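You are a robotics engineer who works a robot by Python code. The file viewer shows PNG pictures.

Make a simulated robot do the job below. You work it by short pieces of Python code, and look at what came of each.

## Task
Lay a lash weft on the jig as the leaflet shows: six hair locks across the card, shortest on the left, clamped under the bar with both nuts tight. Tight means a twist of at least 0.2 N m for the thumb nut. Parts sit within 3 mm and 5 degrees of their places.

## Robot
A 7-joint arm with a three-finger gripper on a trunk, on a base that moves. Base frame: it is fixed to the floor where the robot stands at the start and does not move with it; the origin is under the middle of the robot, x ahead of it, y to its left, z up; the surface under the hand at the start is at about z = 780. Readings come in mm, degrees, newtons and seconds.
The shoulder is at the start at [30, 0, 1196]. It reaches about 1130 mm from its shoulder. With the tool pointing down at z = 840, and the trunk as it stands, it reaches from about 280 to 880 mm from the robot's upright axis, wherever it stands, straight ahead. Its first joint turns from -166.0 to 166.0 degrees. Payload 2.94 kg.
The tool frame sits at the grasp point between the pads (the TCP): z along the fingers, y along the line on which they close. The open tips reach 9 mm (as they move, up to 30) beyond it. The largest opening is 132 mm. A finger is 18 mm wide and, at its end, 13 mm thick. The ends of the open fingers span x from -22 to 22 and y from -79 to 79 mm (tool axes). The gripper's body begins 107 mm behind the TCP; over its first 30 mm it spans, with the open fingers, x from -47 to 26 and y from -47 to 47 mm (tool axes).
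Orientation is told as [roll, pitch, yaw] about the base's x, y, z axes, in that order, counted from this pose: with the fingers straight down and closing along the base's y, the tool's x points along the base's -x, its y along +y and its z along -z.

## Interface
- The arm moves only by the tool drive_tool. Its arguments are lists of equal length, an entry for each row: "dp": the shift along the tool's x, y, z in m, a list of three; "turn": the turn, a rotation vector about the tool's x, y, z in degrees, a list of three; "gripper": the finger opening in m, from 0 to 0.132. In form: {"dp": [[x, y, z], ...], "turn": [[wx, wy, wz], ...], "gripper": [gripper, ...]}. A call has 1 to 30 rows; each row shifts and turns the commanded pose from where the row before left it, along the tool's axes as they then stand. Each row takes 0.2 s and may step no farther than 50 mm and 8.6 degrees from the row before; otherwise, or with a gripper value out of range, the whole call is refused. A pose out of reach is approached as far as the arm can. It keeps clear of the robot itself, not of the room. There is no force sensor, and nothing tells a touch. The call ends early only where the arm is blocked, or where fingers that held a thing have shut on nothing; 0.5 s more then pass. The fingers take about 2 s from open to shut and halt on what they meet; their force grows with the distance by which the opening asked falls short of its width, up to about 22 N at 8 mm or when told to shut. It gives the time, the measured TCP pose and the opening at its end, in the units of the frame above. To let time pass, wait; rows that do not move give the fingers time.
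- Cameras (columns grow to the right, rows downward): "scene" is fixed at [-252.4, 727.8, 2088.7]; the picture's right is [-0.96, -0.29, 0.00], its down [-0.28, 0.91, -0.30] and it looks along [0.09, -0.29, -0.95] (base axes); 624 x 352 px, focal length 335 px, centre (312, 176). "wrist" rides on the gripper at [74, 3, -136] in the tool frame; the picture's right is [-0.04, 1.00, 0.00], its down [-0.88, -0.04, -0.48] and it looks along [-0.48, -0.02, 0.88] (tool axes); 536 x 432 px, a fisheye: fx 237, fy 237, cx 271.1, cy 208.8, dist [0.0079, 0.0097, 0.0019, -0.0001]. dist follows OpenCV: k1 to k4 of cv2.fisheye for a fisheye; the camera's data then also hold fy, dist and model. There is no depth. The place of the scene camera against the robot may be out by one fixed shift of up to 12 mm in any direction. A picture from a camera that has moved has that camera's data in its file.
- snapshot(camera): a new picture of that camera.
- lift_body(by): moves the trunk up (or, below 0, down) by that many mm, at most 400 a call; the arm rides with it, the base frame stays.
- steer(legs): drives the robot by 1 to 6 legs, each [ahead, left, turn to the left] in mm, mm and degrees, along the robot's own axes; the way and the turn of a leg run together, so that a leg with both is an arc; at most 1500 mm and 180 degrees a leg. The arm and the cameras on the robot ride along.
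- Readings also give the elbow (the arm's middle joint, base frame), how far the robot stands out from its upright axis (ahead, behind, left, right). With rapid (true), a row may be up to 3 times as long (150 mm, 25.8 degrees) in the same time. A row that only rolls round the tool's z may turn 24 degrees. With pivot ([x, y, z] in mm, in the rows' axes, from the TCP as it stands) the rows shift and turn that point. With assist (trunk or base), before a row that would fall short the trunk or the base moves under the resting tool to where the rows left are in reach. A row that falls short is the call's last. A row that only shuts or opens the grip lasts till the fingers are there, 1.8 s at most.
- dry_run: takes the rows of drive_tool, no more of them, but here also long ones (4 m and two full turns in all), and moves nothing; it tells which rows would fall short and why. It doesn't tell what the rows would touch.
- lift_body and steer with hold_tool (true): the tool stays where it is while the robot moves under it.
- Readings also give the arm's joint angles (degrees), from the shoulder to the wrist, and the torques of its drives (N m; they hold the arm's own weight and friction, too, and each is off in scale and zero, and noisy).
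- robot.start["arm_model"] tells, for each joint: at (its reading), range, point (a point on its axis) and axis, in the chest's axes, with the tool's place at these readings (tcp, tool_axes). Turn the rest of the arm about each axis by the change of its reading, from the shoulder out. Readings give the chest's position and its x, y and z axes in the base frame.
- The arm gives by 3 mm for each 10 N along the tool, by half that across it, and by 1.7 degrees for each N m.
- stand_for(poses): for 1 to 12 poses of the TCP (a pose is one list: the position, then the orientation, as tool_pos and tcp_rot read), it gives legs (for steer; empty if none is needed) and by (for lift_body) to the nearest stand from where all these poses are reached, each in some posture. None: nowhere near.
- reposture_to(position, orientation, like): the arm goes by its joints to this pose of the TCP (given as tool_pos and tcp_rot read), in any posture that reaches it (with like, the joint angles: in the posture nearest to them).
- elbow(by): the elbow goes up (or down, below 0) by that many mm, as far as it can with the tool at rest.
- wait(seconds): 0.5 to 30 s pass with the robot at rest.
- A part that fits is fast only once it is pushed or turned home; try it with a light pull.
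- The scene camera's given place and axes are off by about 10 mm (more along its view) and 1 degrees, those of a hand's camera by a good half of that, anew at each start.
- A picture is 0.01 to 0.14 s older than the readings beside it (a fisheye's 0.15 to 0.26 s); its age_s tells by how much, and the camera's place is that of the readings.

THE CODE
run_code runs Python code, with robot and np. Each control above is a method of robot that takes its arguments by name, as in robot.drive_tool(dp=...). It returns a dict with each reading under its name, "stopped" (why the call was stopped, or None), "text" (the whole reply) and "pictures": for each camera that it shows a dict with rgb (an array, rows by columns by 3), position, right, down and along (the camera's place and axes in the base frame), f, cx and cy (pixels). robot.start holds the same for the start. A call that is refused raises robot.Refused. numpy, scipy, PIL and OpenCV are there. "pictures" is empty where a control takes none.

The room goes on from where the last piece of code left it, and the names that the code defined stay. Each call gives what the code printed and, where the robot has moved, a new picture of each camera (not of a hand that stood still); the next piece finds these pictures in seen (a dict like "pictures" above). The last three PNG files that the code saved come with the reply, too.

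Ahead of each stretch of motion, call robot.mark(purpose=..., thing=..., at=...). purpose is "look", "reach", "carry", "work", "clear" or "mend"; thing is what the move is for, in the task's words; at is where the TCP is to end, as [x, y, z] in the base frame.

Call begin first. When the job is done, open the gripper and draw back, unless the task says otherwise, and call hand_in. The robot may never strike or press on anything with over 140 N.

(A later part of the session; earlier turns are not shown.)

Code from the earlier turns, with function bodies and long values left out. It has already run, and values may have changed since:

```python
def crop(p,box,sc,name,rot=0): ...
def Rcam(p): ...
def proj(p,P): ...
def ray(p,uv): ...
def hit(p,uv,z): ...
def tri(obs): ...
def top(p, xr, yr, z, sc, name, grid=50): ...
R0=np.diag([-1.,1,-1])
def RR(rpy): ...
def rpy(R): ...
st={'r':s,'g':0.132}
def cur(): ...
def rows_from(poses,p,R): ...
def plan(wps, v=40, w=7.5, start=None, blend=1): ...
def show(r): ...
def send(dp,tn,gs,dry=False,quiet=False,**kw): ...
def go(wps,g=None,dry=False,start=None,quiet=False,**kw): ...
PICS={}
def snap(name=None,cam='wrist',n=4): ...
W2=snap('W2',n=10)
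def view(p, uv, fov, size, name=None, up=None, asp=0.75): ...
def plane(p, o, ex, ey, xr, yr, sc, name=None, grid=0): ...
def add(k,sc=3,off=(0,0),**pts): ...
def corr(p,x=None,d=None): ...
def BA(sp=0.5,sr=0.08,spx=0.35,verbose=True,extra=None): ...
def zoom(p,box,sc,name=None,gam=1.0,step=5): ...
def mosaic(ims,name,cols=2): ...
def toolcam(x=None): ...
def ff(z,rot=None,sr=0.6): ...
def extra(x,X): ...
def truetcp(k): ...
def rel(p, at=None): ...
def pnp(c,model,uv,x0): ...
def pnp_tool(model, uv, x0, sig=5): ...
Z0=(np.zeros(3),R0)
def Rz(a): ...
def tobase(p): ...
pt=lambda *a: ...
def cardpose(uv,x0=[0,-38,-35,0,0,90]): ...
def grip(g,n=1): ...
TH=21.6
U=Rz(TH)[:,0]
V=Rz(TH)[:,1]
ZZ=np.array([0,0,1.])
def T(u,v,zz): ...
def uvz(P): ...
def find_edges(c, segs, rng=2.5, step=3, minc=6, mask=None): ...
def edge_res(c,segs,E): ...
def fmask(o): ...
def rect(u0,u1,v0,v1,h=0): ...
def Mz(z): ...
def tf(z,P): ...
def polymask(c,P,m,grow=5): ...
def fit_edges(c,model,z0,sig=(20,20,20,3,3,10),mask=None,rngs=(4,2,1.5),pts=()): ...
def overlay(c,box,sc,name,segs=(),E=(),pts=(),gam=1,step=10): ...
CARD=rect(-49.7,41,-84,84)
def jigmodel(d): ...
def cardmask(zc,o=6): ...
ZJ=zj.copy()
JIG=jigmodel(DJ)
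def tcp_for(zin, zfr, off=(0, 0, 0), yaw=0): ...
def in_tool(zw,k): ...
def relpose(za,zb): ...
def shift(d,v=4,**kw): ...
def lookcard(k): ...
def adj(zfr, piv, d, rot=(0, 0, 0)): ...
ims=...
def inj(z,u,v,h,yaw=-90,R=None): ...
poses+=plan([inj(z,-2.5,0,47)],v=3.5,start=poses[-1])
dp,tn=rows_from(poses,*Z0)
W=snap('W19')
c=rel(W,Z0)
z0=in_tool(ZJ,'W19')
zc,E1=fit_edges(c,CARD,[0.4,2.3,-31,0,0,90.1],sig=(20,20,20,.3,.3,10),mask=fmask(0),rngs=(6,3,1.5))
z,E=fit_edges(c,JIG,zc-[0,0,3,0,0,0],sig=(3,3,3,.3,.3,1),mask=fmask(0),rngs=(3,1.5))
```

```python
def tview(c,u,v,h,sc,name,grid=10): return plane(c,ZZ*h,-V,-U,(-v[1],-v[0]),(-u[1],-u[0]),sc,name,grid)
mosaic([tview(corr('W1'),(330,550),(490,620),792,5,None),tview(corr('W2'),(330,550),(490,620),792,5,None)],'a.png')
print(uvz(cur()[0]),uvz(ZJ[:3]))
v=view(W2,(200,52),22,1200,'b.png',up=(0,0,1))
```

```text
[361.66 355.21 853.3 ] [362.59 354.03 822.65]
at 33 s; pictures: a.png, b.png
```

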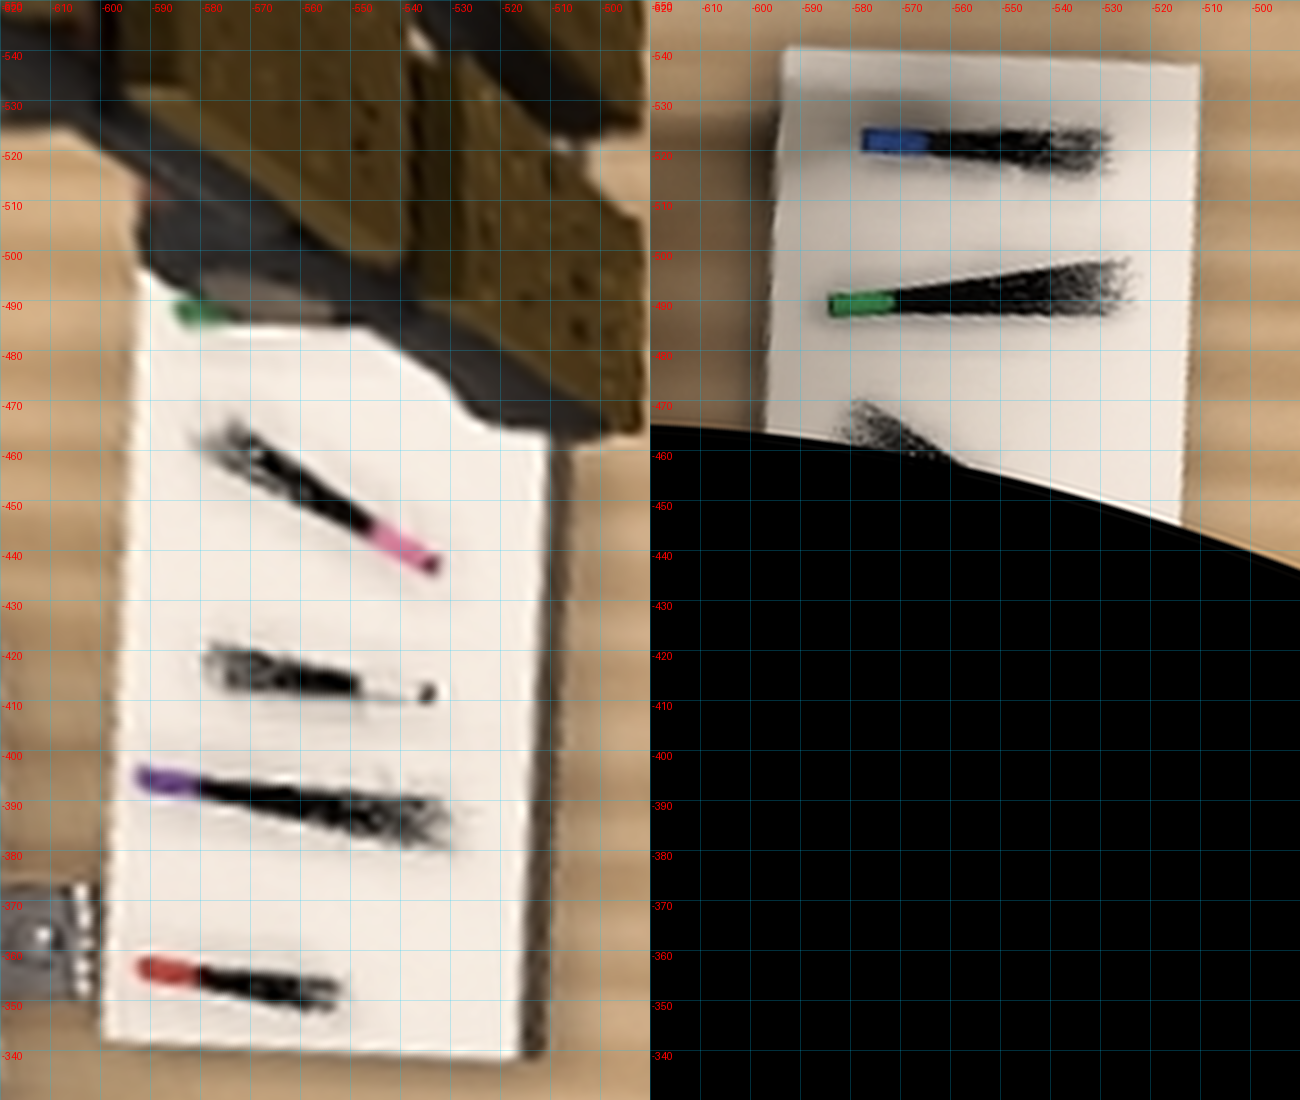

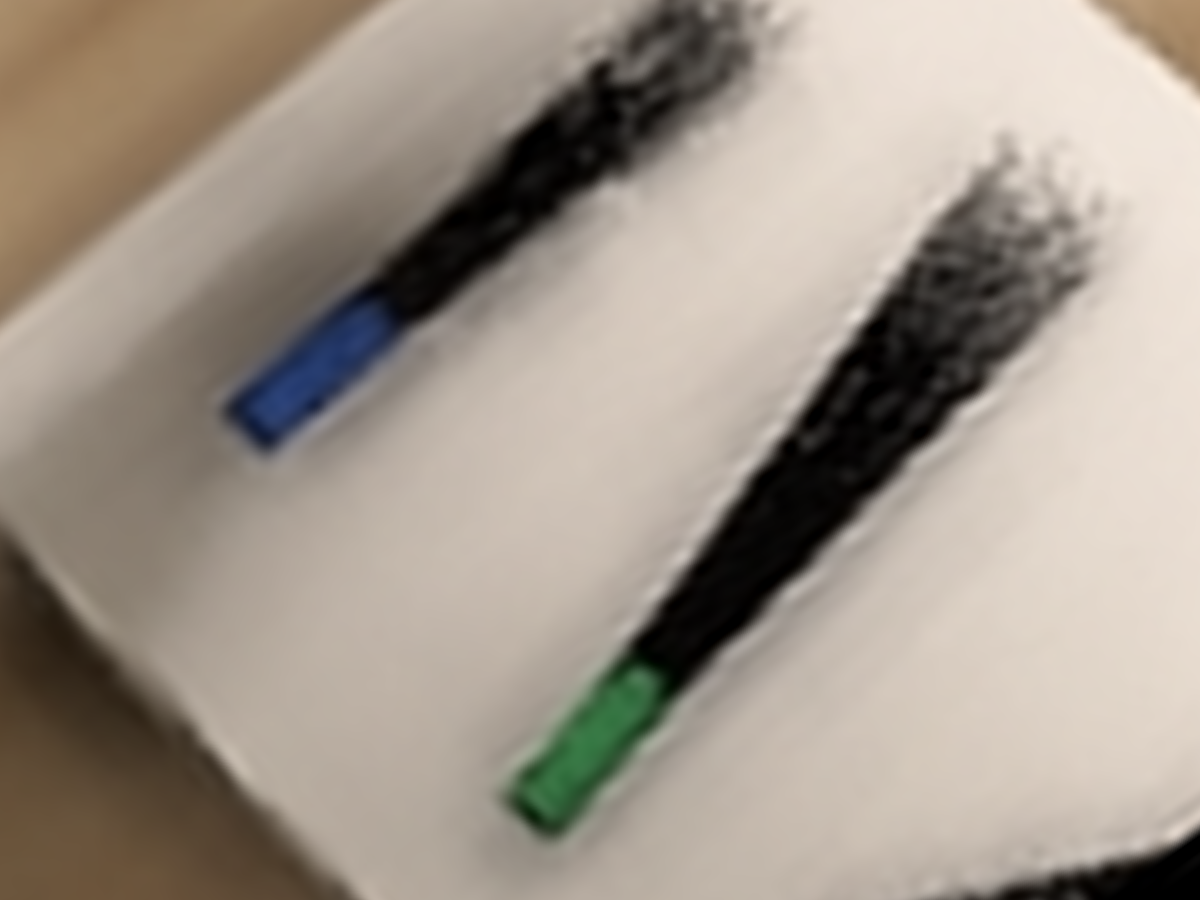

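```python
robot.mark(purpose='reach',thing='hair lock (white, 35)',at=T(413,548,820).round(1).tolist())
t,R=truetcp('W19')
poses=[(t-ZZ*1.2,R)]
poses+=plan([(t+ZZ*35+U*5,R,22),(T(395,430,900),[0,0,-72]),(T(411,530,872),[0,0,-76.4]),(T(413,548,848),[0,0,-76.4],18)],v=40,blend=2,start=poses[-1])
dp,tn=rows_from(poses,t,R)
r=send(dp,tn,[0]*3+[0.014]*(len(dp)-3))
W=snap('W20'); crop(W,(0,0,536,432),3,'a.png')
tview(corr('W20'),(330,550),(490,620),792,6,'b.png')
```

```text
t 35.7 pos [181.5, 661.4, 845.8] rot [-0.1, -0.3, -76.0] open 14.1 stopped None
   q [-77.2, 39.6, 31.7, 67.1, -0.2, 41.3, 153.4] tau [0.3, -31.45, -22.93, -9.63, -0.16, -0.04, 0.08]
at 36 s; pictures: scene, wrist, a.png, b.png
```

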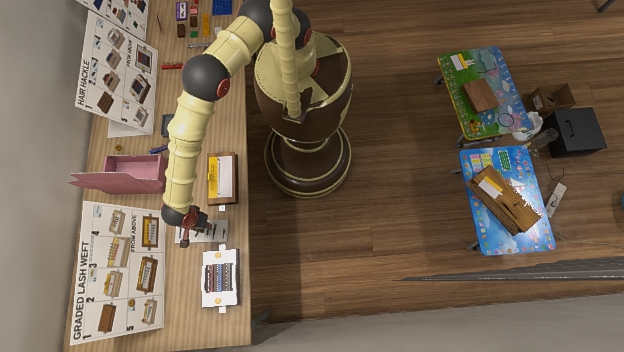

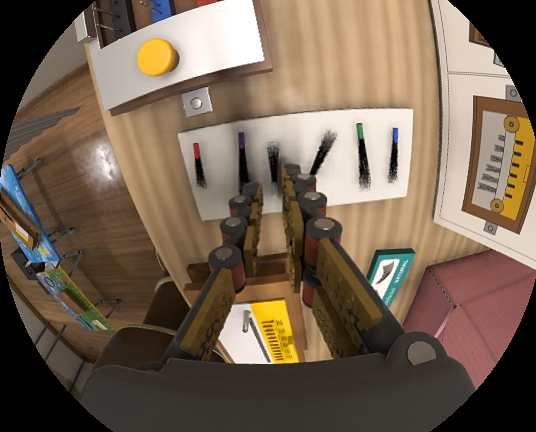

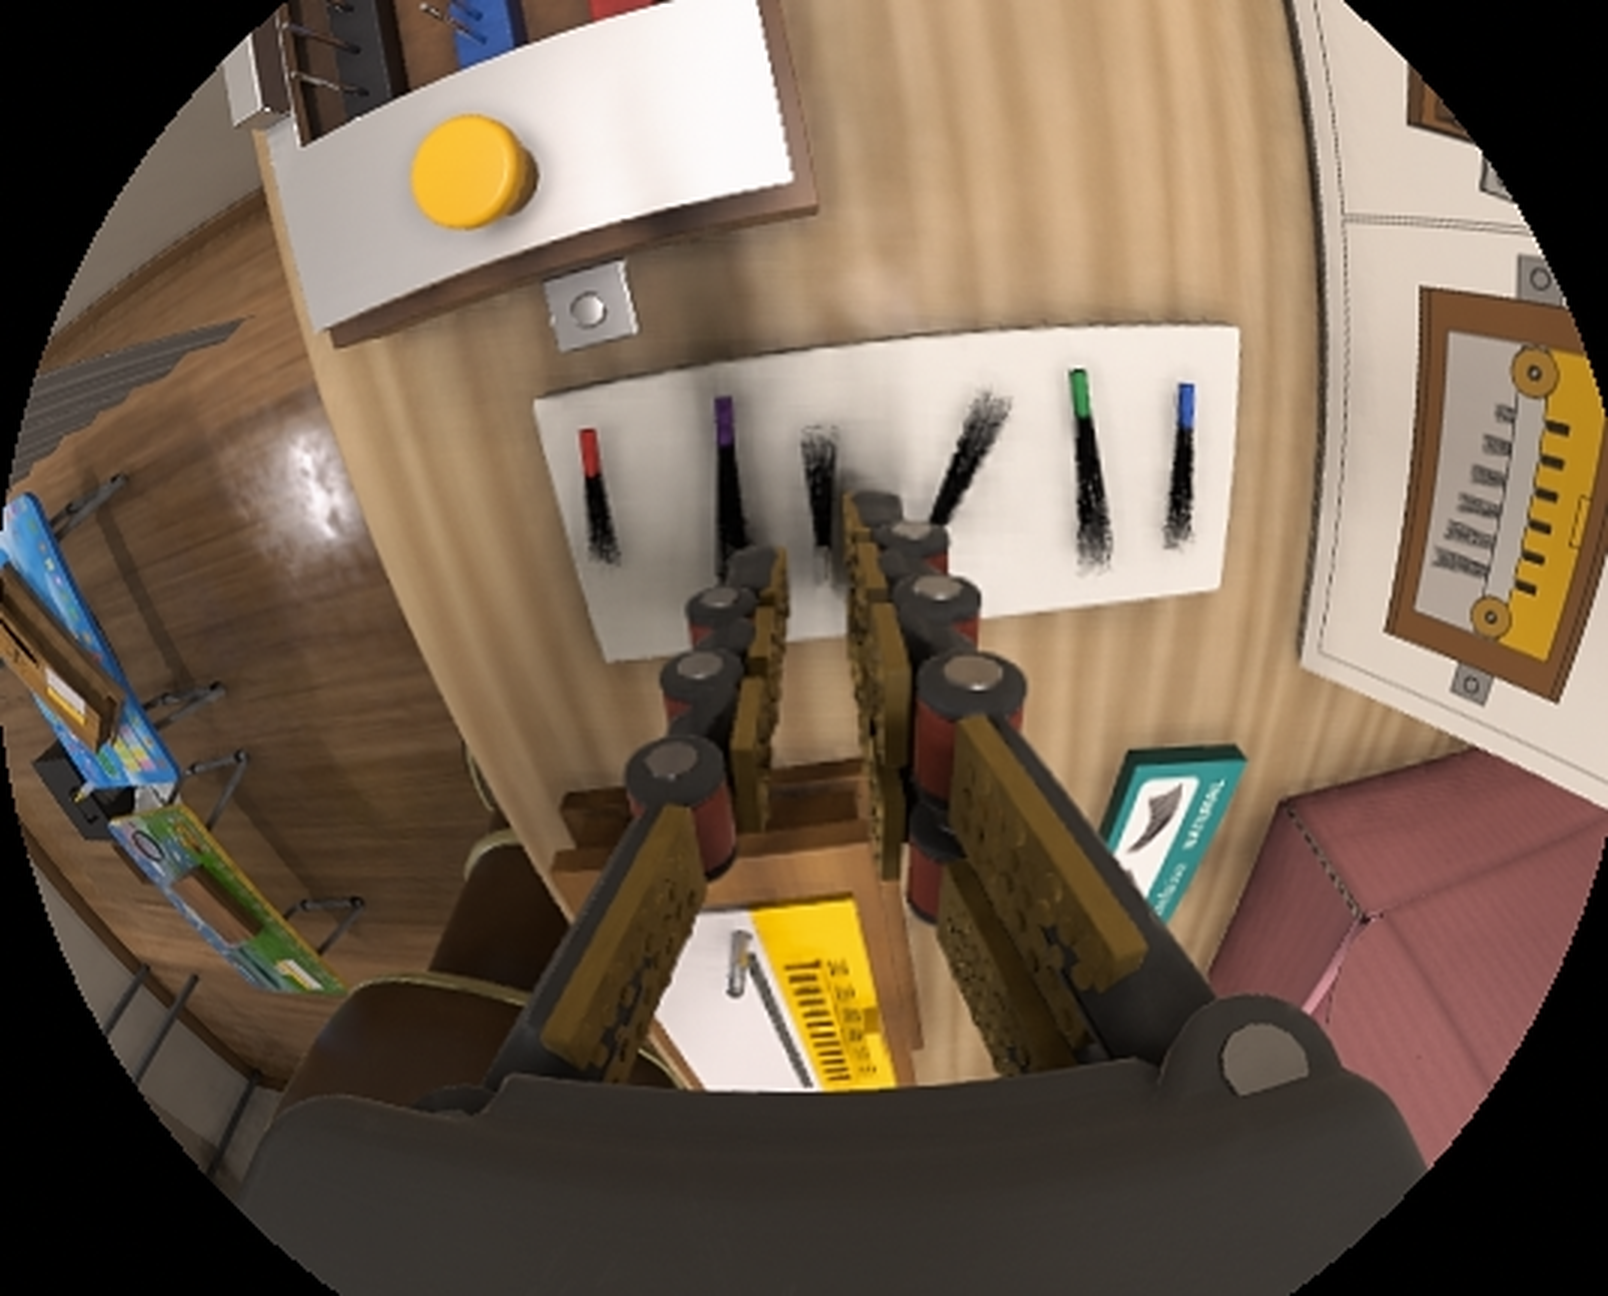

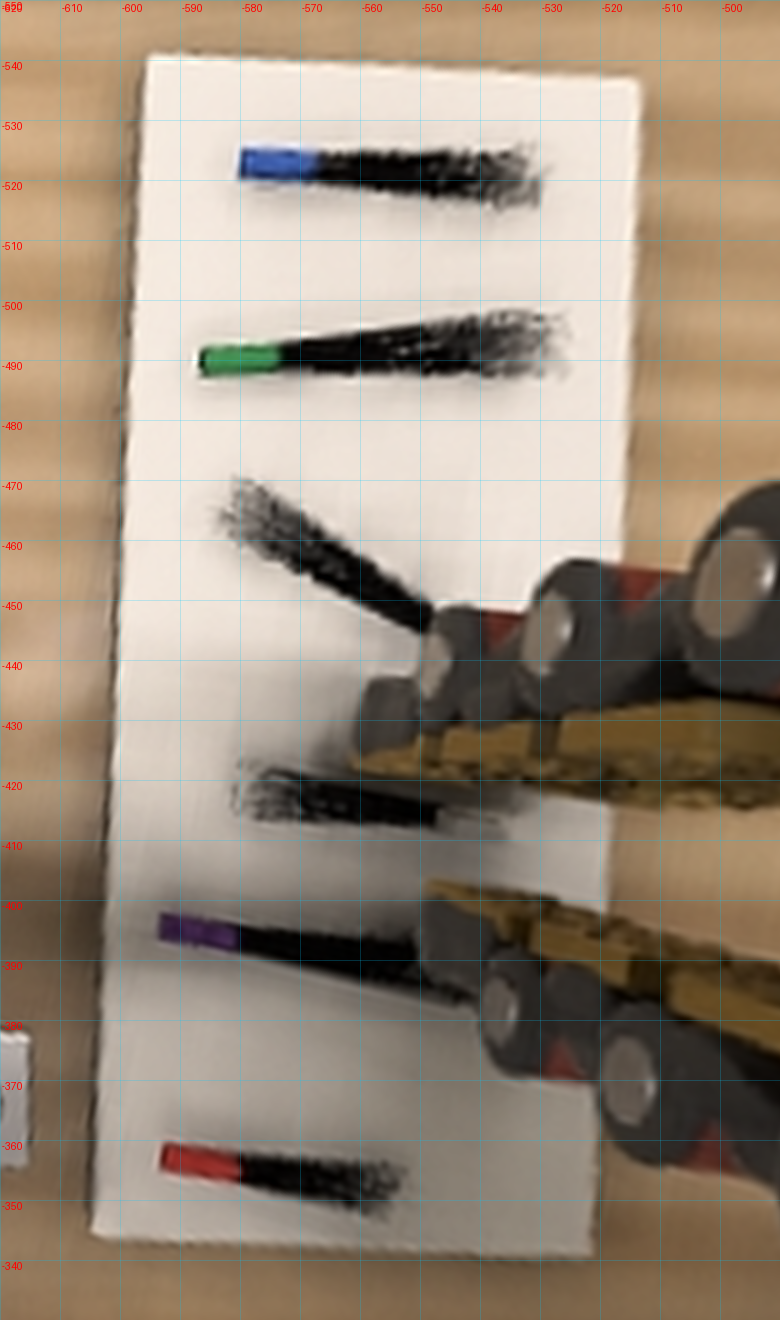

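```python
W20=PICS['W20']
PAD=rect(-100,100,-42,42)
ZP=np.r_[T(441,558,789.3),0,0,TH-2.5]
c=rel(W20,Z0); z0=in_tool(ZP,'W20'); print(z0,truetcp('W20')[0])
zp,E=fit_edges(c,PAD,z0,sig=(5,5,5,.3,.3,2),mask=fmask(14))
overlay(c,(165,90,425,235),6,'a.png',tf(zp,PAD),E)
def toolview(c,h,name,xr=(-30,70),yr=(-30,30),sc=14):
    # picture down = -tool x, right = tool y ; labels: columns tool y, rows -tool x
    return plane(c,(0,0,h),(0,1,0),(1,0,0),yr,(-xr[1],-xr[0]),sc,name,5)
c2=dict(c);c2['rgb']=np.clip((c['rgb'].astype(float)-40)*2,0,255).astype(np.uint8)
toolview(c2,zp[2]+2.5,'b.png',(-25,45),(-30,30),16)
zoom(W20,(345,115,410,195),14,'c.png',gam=.7)
```

```text
[-12.76  27.15 -57.31   0.21  -0.06  95.11] [181.35 662.43 846.68]
fit [-12.77  27.17 -57.17   0.1    0.19  94.95] n [27 27 32 66] med [ 0.01  0.    0.09 -0.05] mad 0.1
at 36 s; pictures: a.png, b.png, c.png
```

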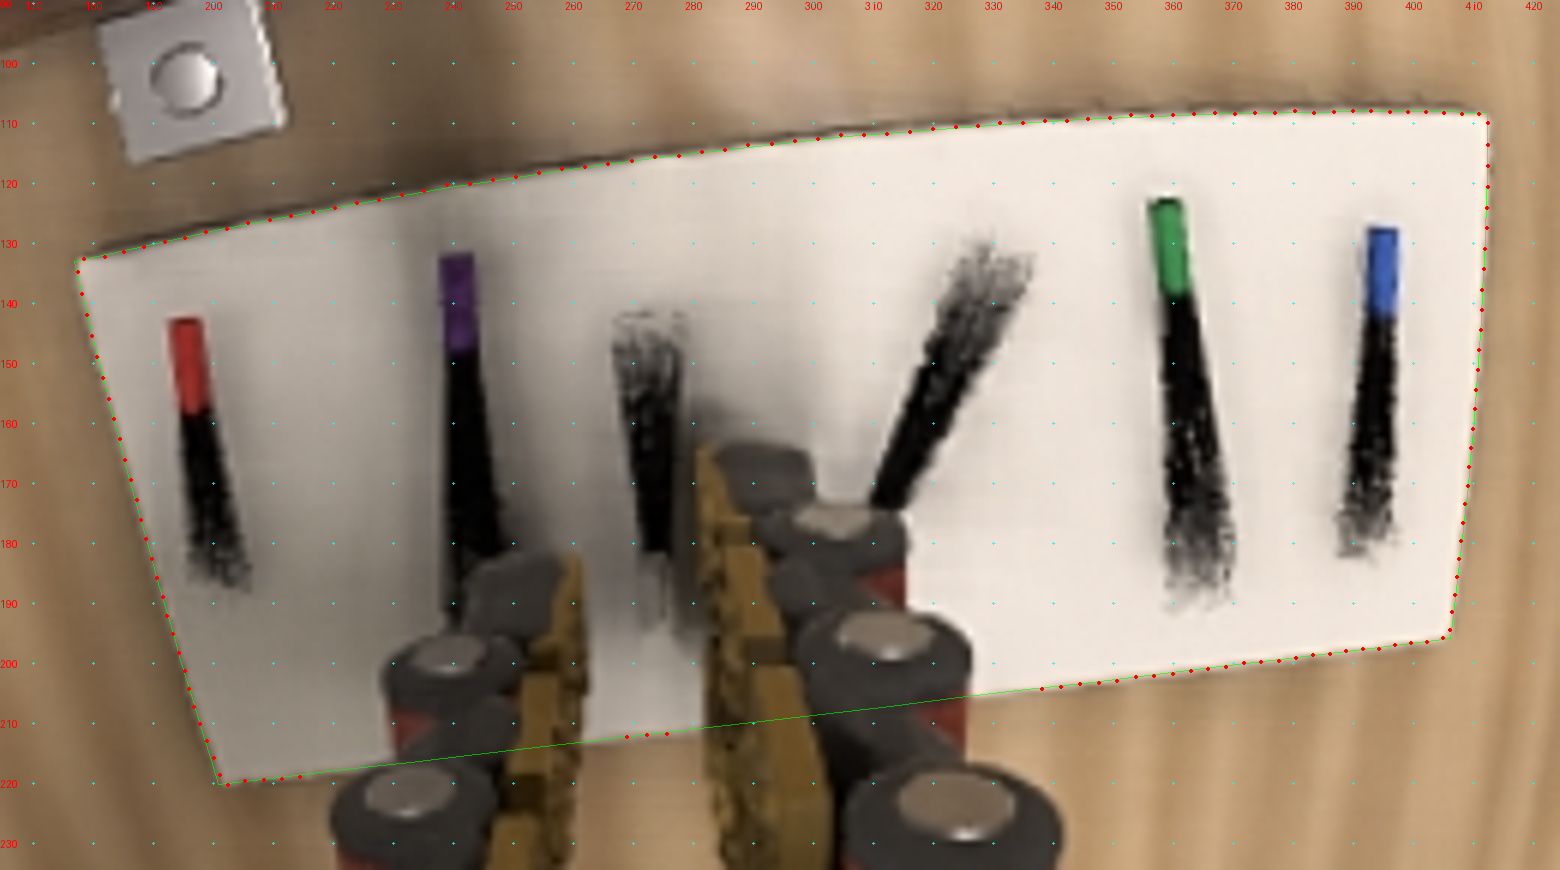

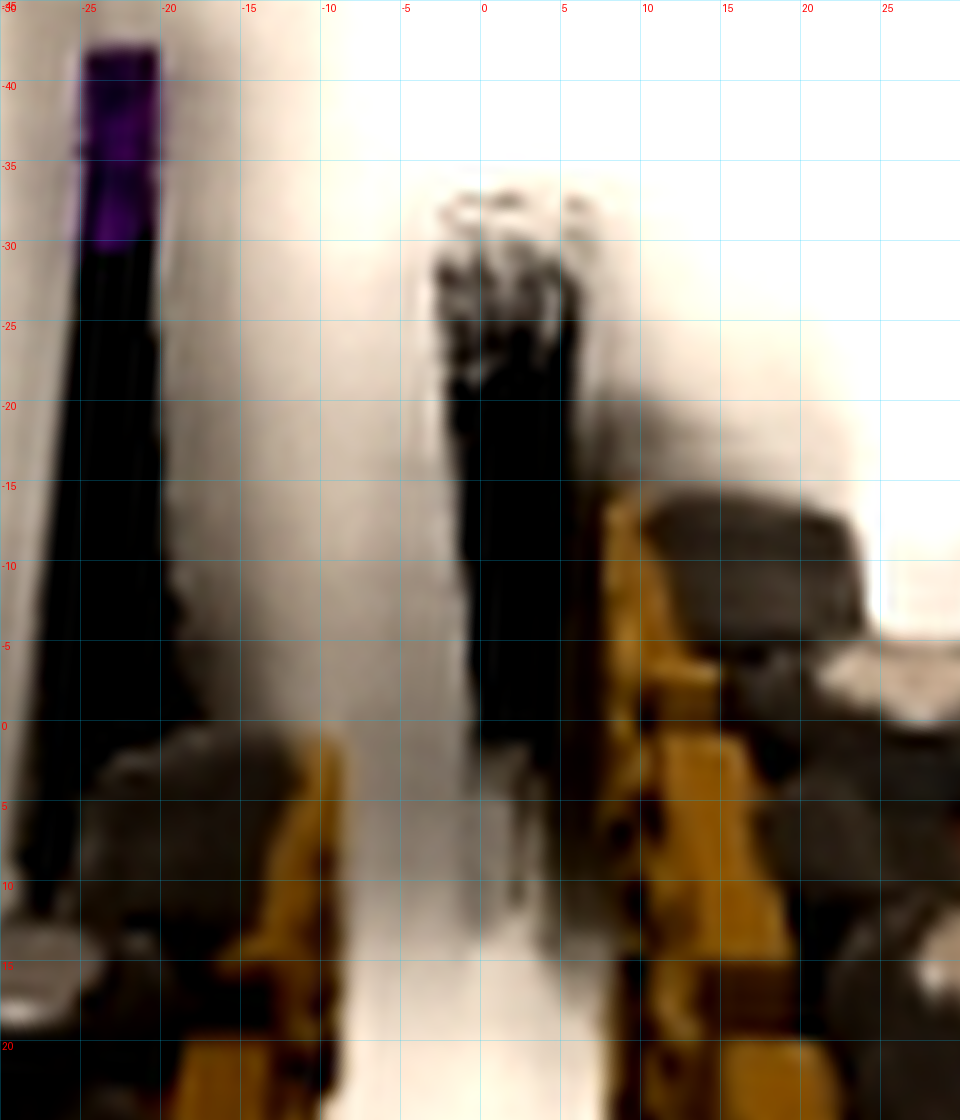

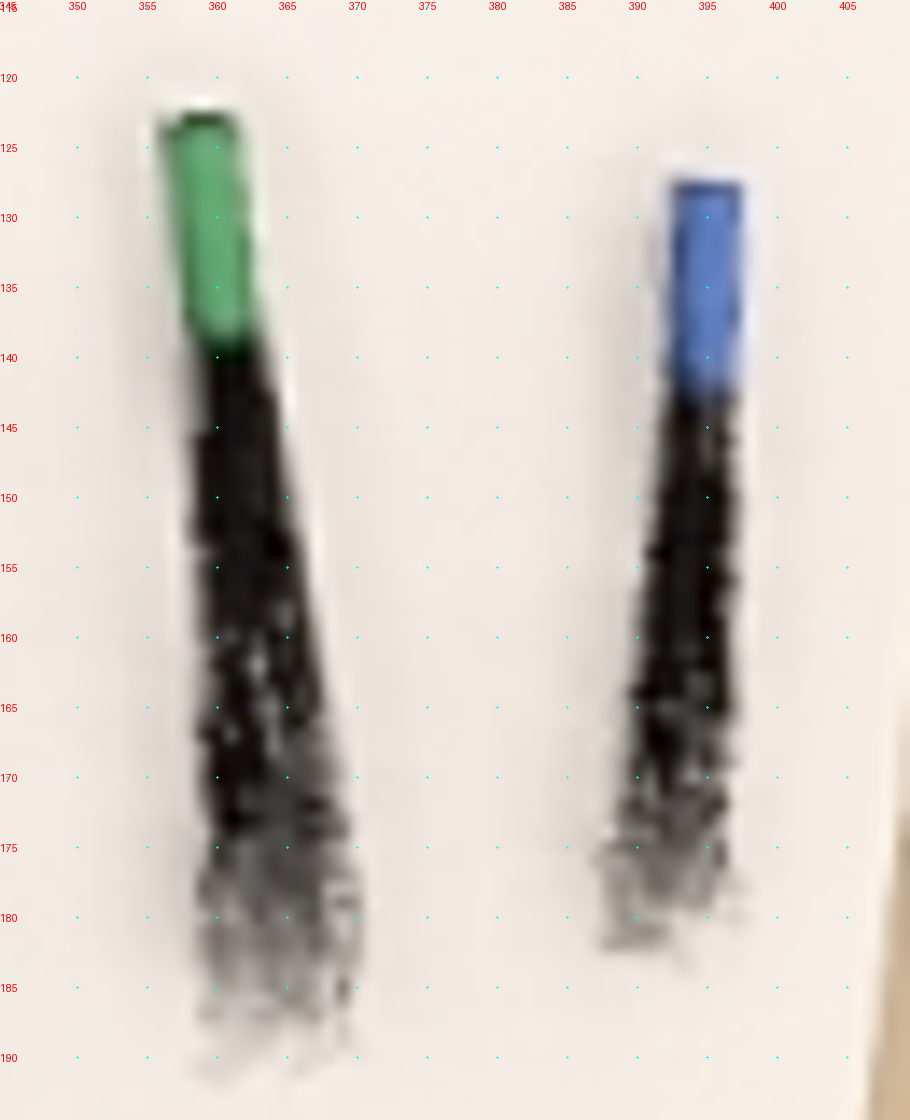

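```python
# lock poses in the pad frame (junction of sleeve and hair, direction of the hair)
def inpad(c,zp,uv,h):
    d=ray(c,uv)@Mz(zp);o=Mz(zp).T@(c['position']-zp[:3]); return (o+d*(h-o[2])/d[2])[:2]
LK={}
for n,(a,j,b) in dict(red=((195.3,142.5),(197,158.3),(201,180)),purple=((240.5,131.7),(241.3,147.6),(243.2,178)),white=((273.8,193),(273.9,181.4),(272.6,148)),green=((358.7,122.6),(360.5,139),(364.2,178)),blue=((395,127.5),(394.7,142.5),(392.3,174))).items():
    A,J,B=inpad(c,zp,a,2.2),inpad(c,zp,j,3),inpad(c,zp,b,2); d=B-A; LK[n]=(J,np.degrees(np.arctan2(d[1],d[0]))); print(n,A,J,LK[n][1],np.linalg.norm(J-A))
r=go([((0.5,1.6,-20),R0,12),((0.5,1.6,-25.7),R0,3)],start=Z0,g=11)
def lookpad(k,gain=2,name='a.png'):
    W=snap(k);c=rel(W,Z0); z0=in_tool(ZP,k)
    zp,E=fit_edges(c,PAD,z0,sig=(3,3,2,.25,.25,1),mask=fmask(W['opening'])); print('prior',z0)
    c2=dict(c);c2['rgb']=np.clip((c['rgb'].astype(float))*gain,0,255).astype(np.uint8)
    toolview(c2,zp[2]+2.5,name,(-25,65),(-30,30),12); return zp
zp=lookpad('W21')
```

```text
red [-85.15  31.33] [-86.6  18.1] -95.39961503540924 13.311388437248302
purple [-46.92  33.52] [-48.37  20.82] -96.80420877997139 12.782281549339544
white [-27.95 -22.49] [-26.48 -11.57] 84.05499429777639 11.026413200260917
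green [47.55 30.99] [48.49 17.39] -84.15781882704233 13.623693726019567
blue [81.06 25.67] [80.71 12.7 ] -90.64099441823576 12.97122604033594
t 37.0 pos [182.6, 662.2, 818.9] rot [-0.1, -0.3, -76.0] open 10.5 stopped None
   q [-77.1, 42.0, 32.1, 65.9, -0.2, 39.8, 153.2] tau [0.8, -32.43, -22.68, -9.04, -0.2, -0.11, 0.1]
fit [-12.36  26.19 -32.19   0.14   0.05  94.96] n [28 28 31 66] med [ 0.05 -0.01  0.09 -0.  ] mad 0.1
prior [-13.67  26.35 -31.72   0.23  -0.12  95.07]
at 37 s; pictures: scene, wrist, a.png
```

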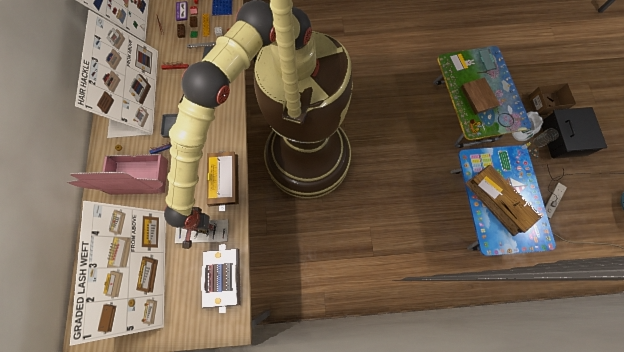

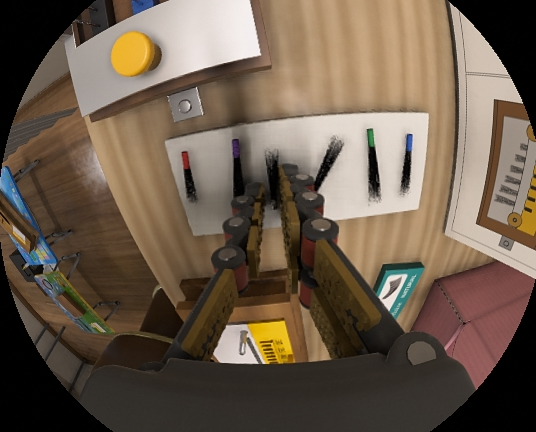

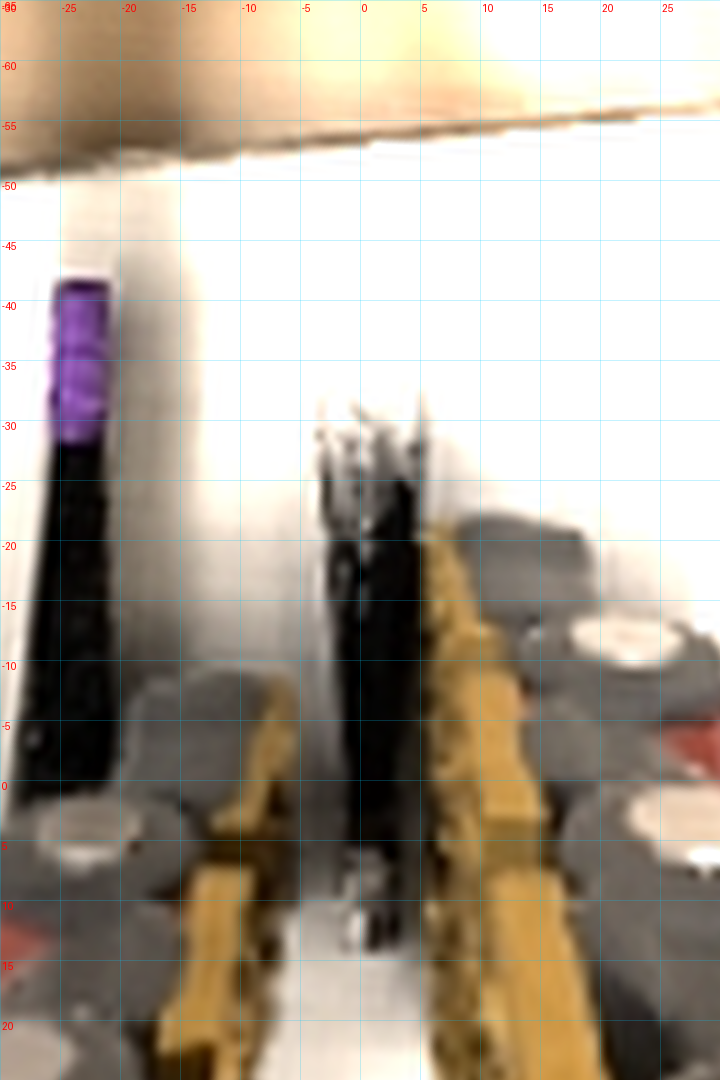

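```python
r=send([[-0.0005,0.0006,0.0011],[0,0,0]],[[0,0,0]]*2,[0.011,0])
zp=lookpad('W22',1.5)
```

```text
t 37.9 pos [183.7, 660.2, 819.8] rot [-0.2, -0.2, -76.0] open 6.8 stopped None
   q [-77.0, 42.0, 32.2, 66.0, -0.1, 39.7, 153.1] tau [-0.71, -31.76, -21.8, -8.22, -0.21, 0.06, 0.14]
fit [-12.52  24.73 -30.62   0.01   0.08  95.05] n [28 28 32 65] med [ 0.01 -0.04  0.09  0.  ] mad 0.1
prior [-13.59  23.94 -30.13   0.22  -0.06  95.11]
at 38 s; pictures: scene, wrist, a.png
```

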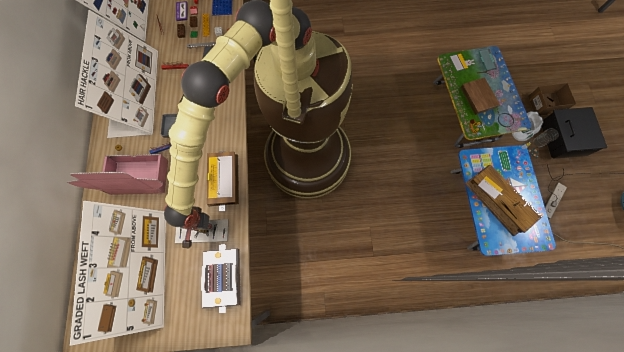

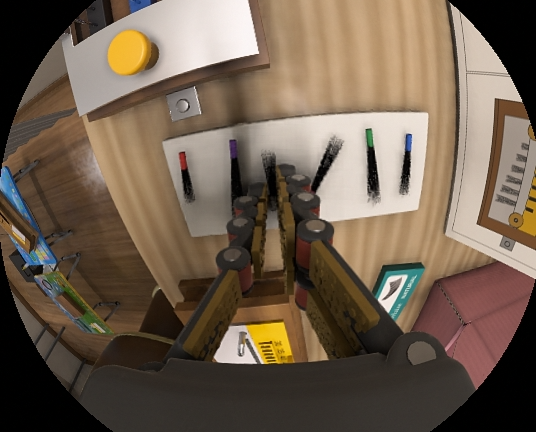

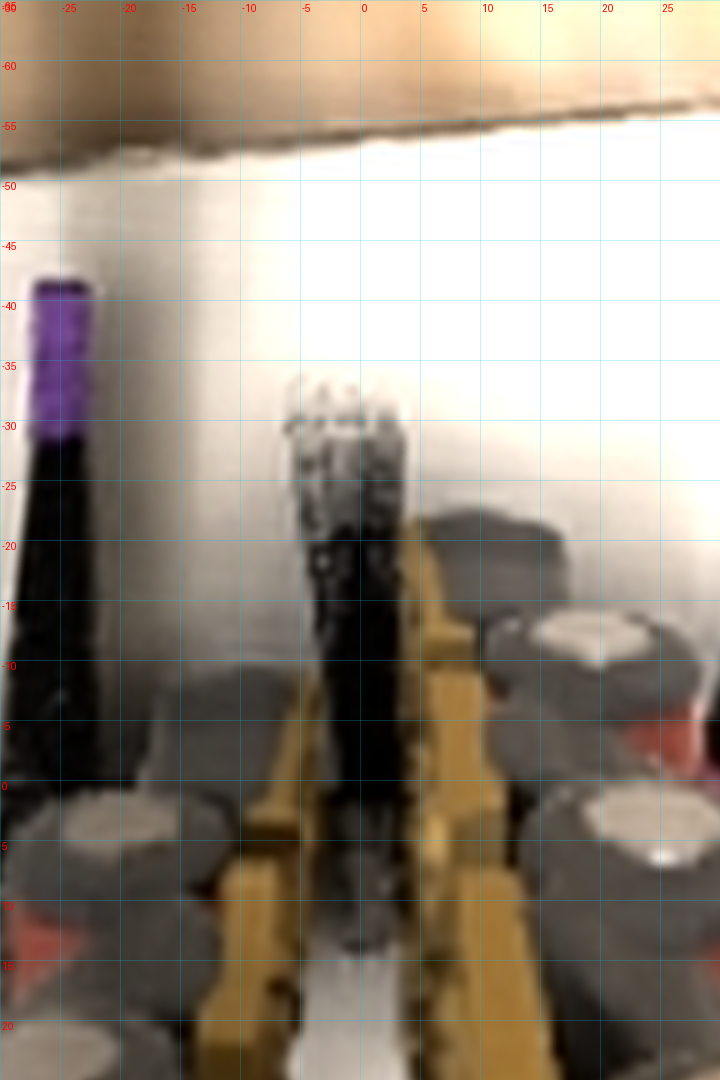

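```python
def J(u,v,h): return tf(ZJ,(u,v,h))
def route(pts,R1,start,v=40,w=8,frac=(0,1),last=None):
    # polyline with the turn spread over the given share of the way
    p,R=start; P=np.array([p]+[np.array(q,float) for q in pts]); L=np.r_[0,np.cumsum(np.linalg.norm(np.diff(P,axis=0),axis=1))];L/=L[-1]
    a0=rpy(R); a0[2]=st['yaw']+((a0[2]-st['yaw']+180)%360-180); a1=np.array(R1,float)
    wps=[]
    for i in range(1,len(P)):
        s_=np.clip((L[i]-frac[0])/(frac[1]-frac[0]),0,1); wps.append((P[i],a0+(a1-a0)*s_,v))
    if last: wps[-1]=wps[-1][:2]+(last,)
    return wps
st['yaw']=-76
def travel(pts,R1,start,g=None,dry=False,first=None,gdelay=0,w=8,**kw):
    wps=route(pts,R1,start,**kw)
    if first: wps[0]=wps[0][:2]+(first,)
    poses=plan(wps,start=start,w=w,blend=2); dp,tn=rows_from(poses,*start)
    gs=[st['g'] if (g is None or i<gdelay) else g/1000 for i in range(len(dp))]
    if not dry: st['yaw']=R1[2]
    return send(dp,tn,gs,dry)
ZP=np.r_[T(441,558,789.3),0,0,TH-2.6]
t,R=truetcp('W22')
robot.mark(purpose='carry',thing='hair lock (white, 35)',at=J(10,27,38).round(1).tolist())
r=travel([t+ZZ*22,J(35,130,76),J(12,42,76),J(10,27,66),J(10,27,47)],[0,0,19.5],(t,R),frac=(0.05,0.9),first=14,last=12)
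def lookjig(k,gain=1.0,h=None,xr=(-35,65),yr=(-40,40)):
    W=snap(k);c=rel(W,Z0); z0=in_tool(np.r_[J(0,0,3.2),ZJ[3:]],k)
    zc,E=fit_edges(c,CARD,z0,sig=(3,3,2,.25,.25,1),mask=fmask(W['opening'])); print('prior',z0,'TCP in card',Mz(zc).T@-zc[:3])
    c2=dict(c);c2['rgb']=(255*(c['rgb']/255.)**0.7).astype(np.uint8)
    if h is not None: toolview(c2,h,'a.png',xr,yr,12)
    plane(c,tf(zc,(0,0,2.5)),-Mz(zc)[:,1],-Mz(zc)[:,0],(-90,90),(-45,55),8,'b.png',9)
    return zc
zc=lookjig('W23',h=-28.1)
```

```text
t 41.7 pos [204.2, 489.8, 869.3] rot [0.1, 0.1, 19.4] open 6.8 stopped None
   q [-70.3, 17.9, 42.1, 91.9, 0.3, 27.8, 50.8] tau [0.22, -23.22, -19.5, -6.7, -0.17, -0.03, 0.16]
fit [ -6.78 -27.09 -43.49  -0.54   0.12   1.94] n [55 22 28 30] med [ 0.01  0.05 -0.01  0.  ] mad 0.1
prior [ -8.31 -27.02 -43.54  -0.13  -0.12   2.26] TCP in card [ 7.59 26.43 43.76]
at 42 s; pictures: scene, wrist, a.png, b.png
```

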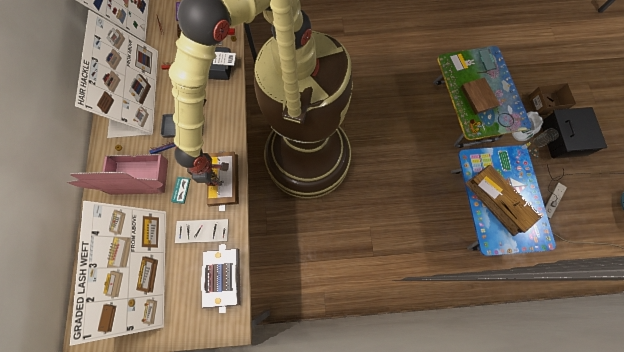

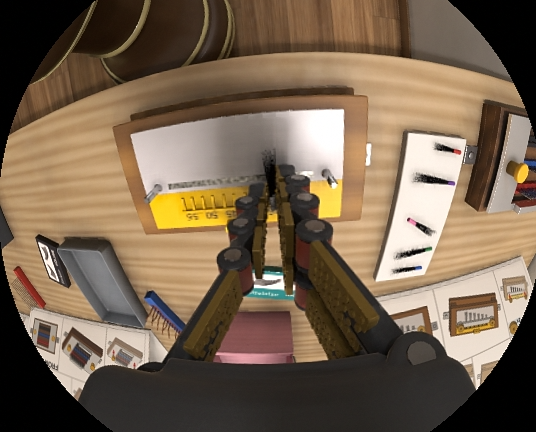

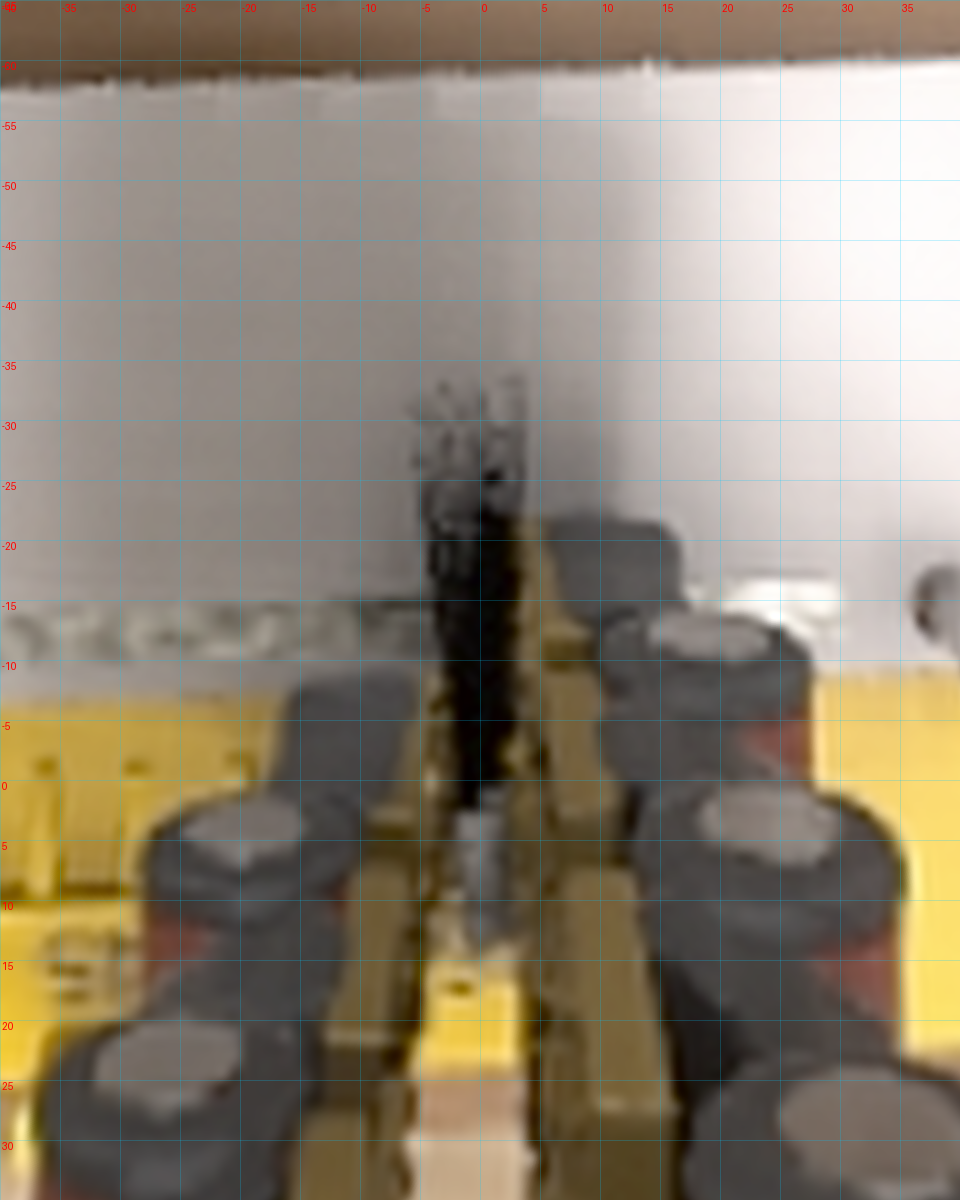

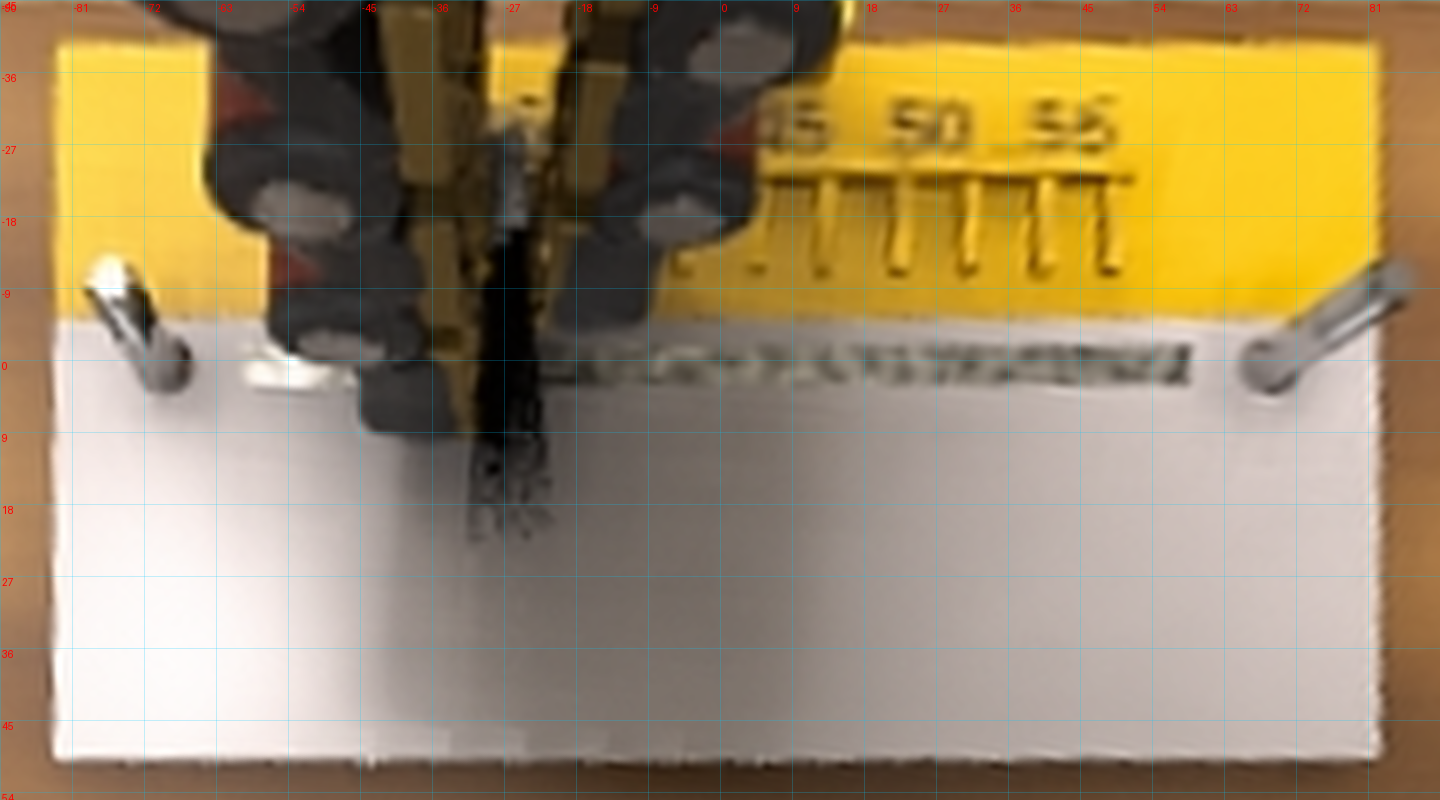

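```python
ZL=np.array([13.2,0.35,-30.6,0,0,2.2])   # back end of the sleeve in the hand
def place_step(zc,ZL,v,h=4.5,u=21.8,sp=4):
    A=Rz(zc[5]-ZL[5]); p=tf(zc,(u,v,h))-A@ZL[:3]; print('step',p,zc[5]-ZL[5])
    return go([(np.r_[p[:2],p[2]*0.5],A@R0),(p,A@R0)],start=Z0,v=sp)
r=place_step(zc,ZL,27)
zc=lookjig('W24',h=-28.1); print('lock in card',relpose(ZL,zc))
```

```text
step [ 0.9   0.39 -8.69] -0.2644790425159067
t 42.9 pos [203.6, 491.4, 858.6] rot [0.1, 0.1, 19.4] open 6.8 stopped None
   q [-70.3, 18.8, 42.4, 91.4, 0.3, 27.0, 50.8] tau [0.37, -23.37, -19.73, -7.11, -0.17, -0.01, 0.08]
fit [ -7.15 -26.49 -34.3   -0.46  -0.1    2.14] n [55 21 28 30] med [-0.01  0.08  0.01  0.01] mad 0.1
prior [ -7.93 -27.4  -34.75  -0.08  -0.14   2.32] TCP in card [ 8.2  25.93 34.49]
lock in card [21.35 26.03  3.87  0.46  0.1   0.06]
at 43 s; pictures: scene, wrist, a.png, b.png
```

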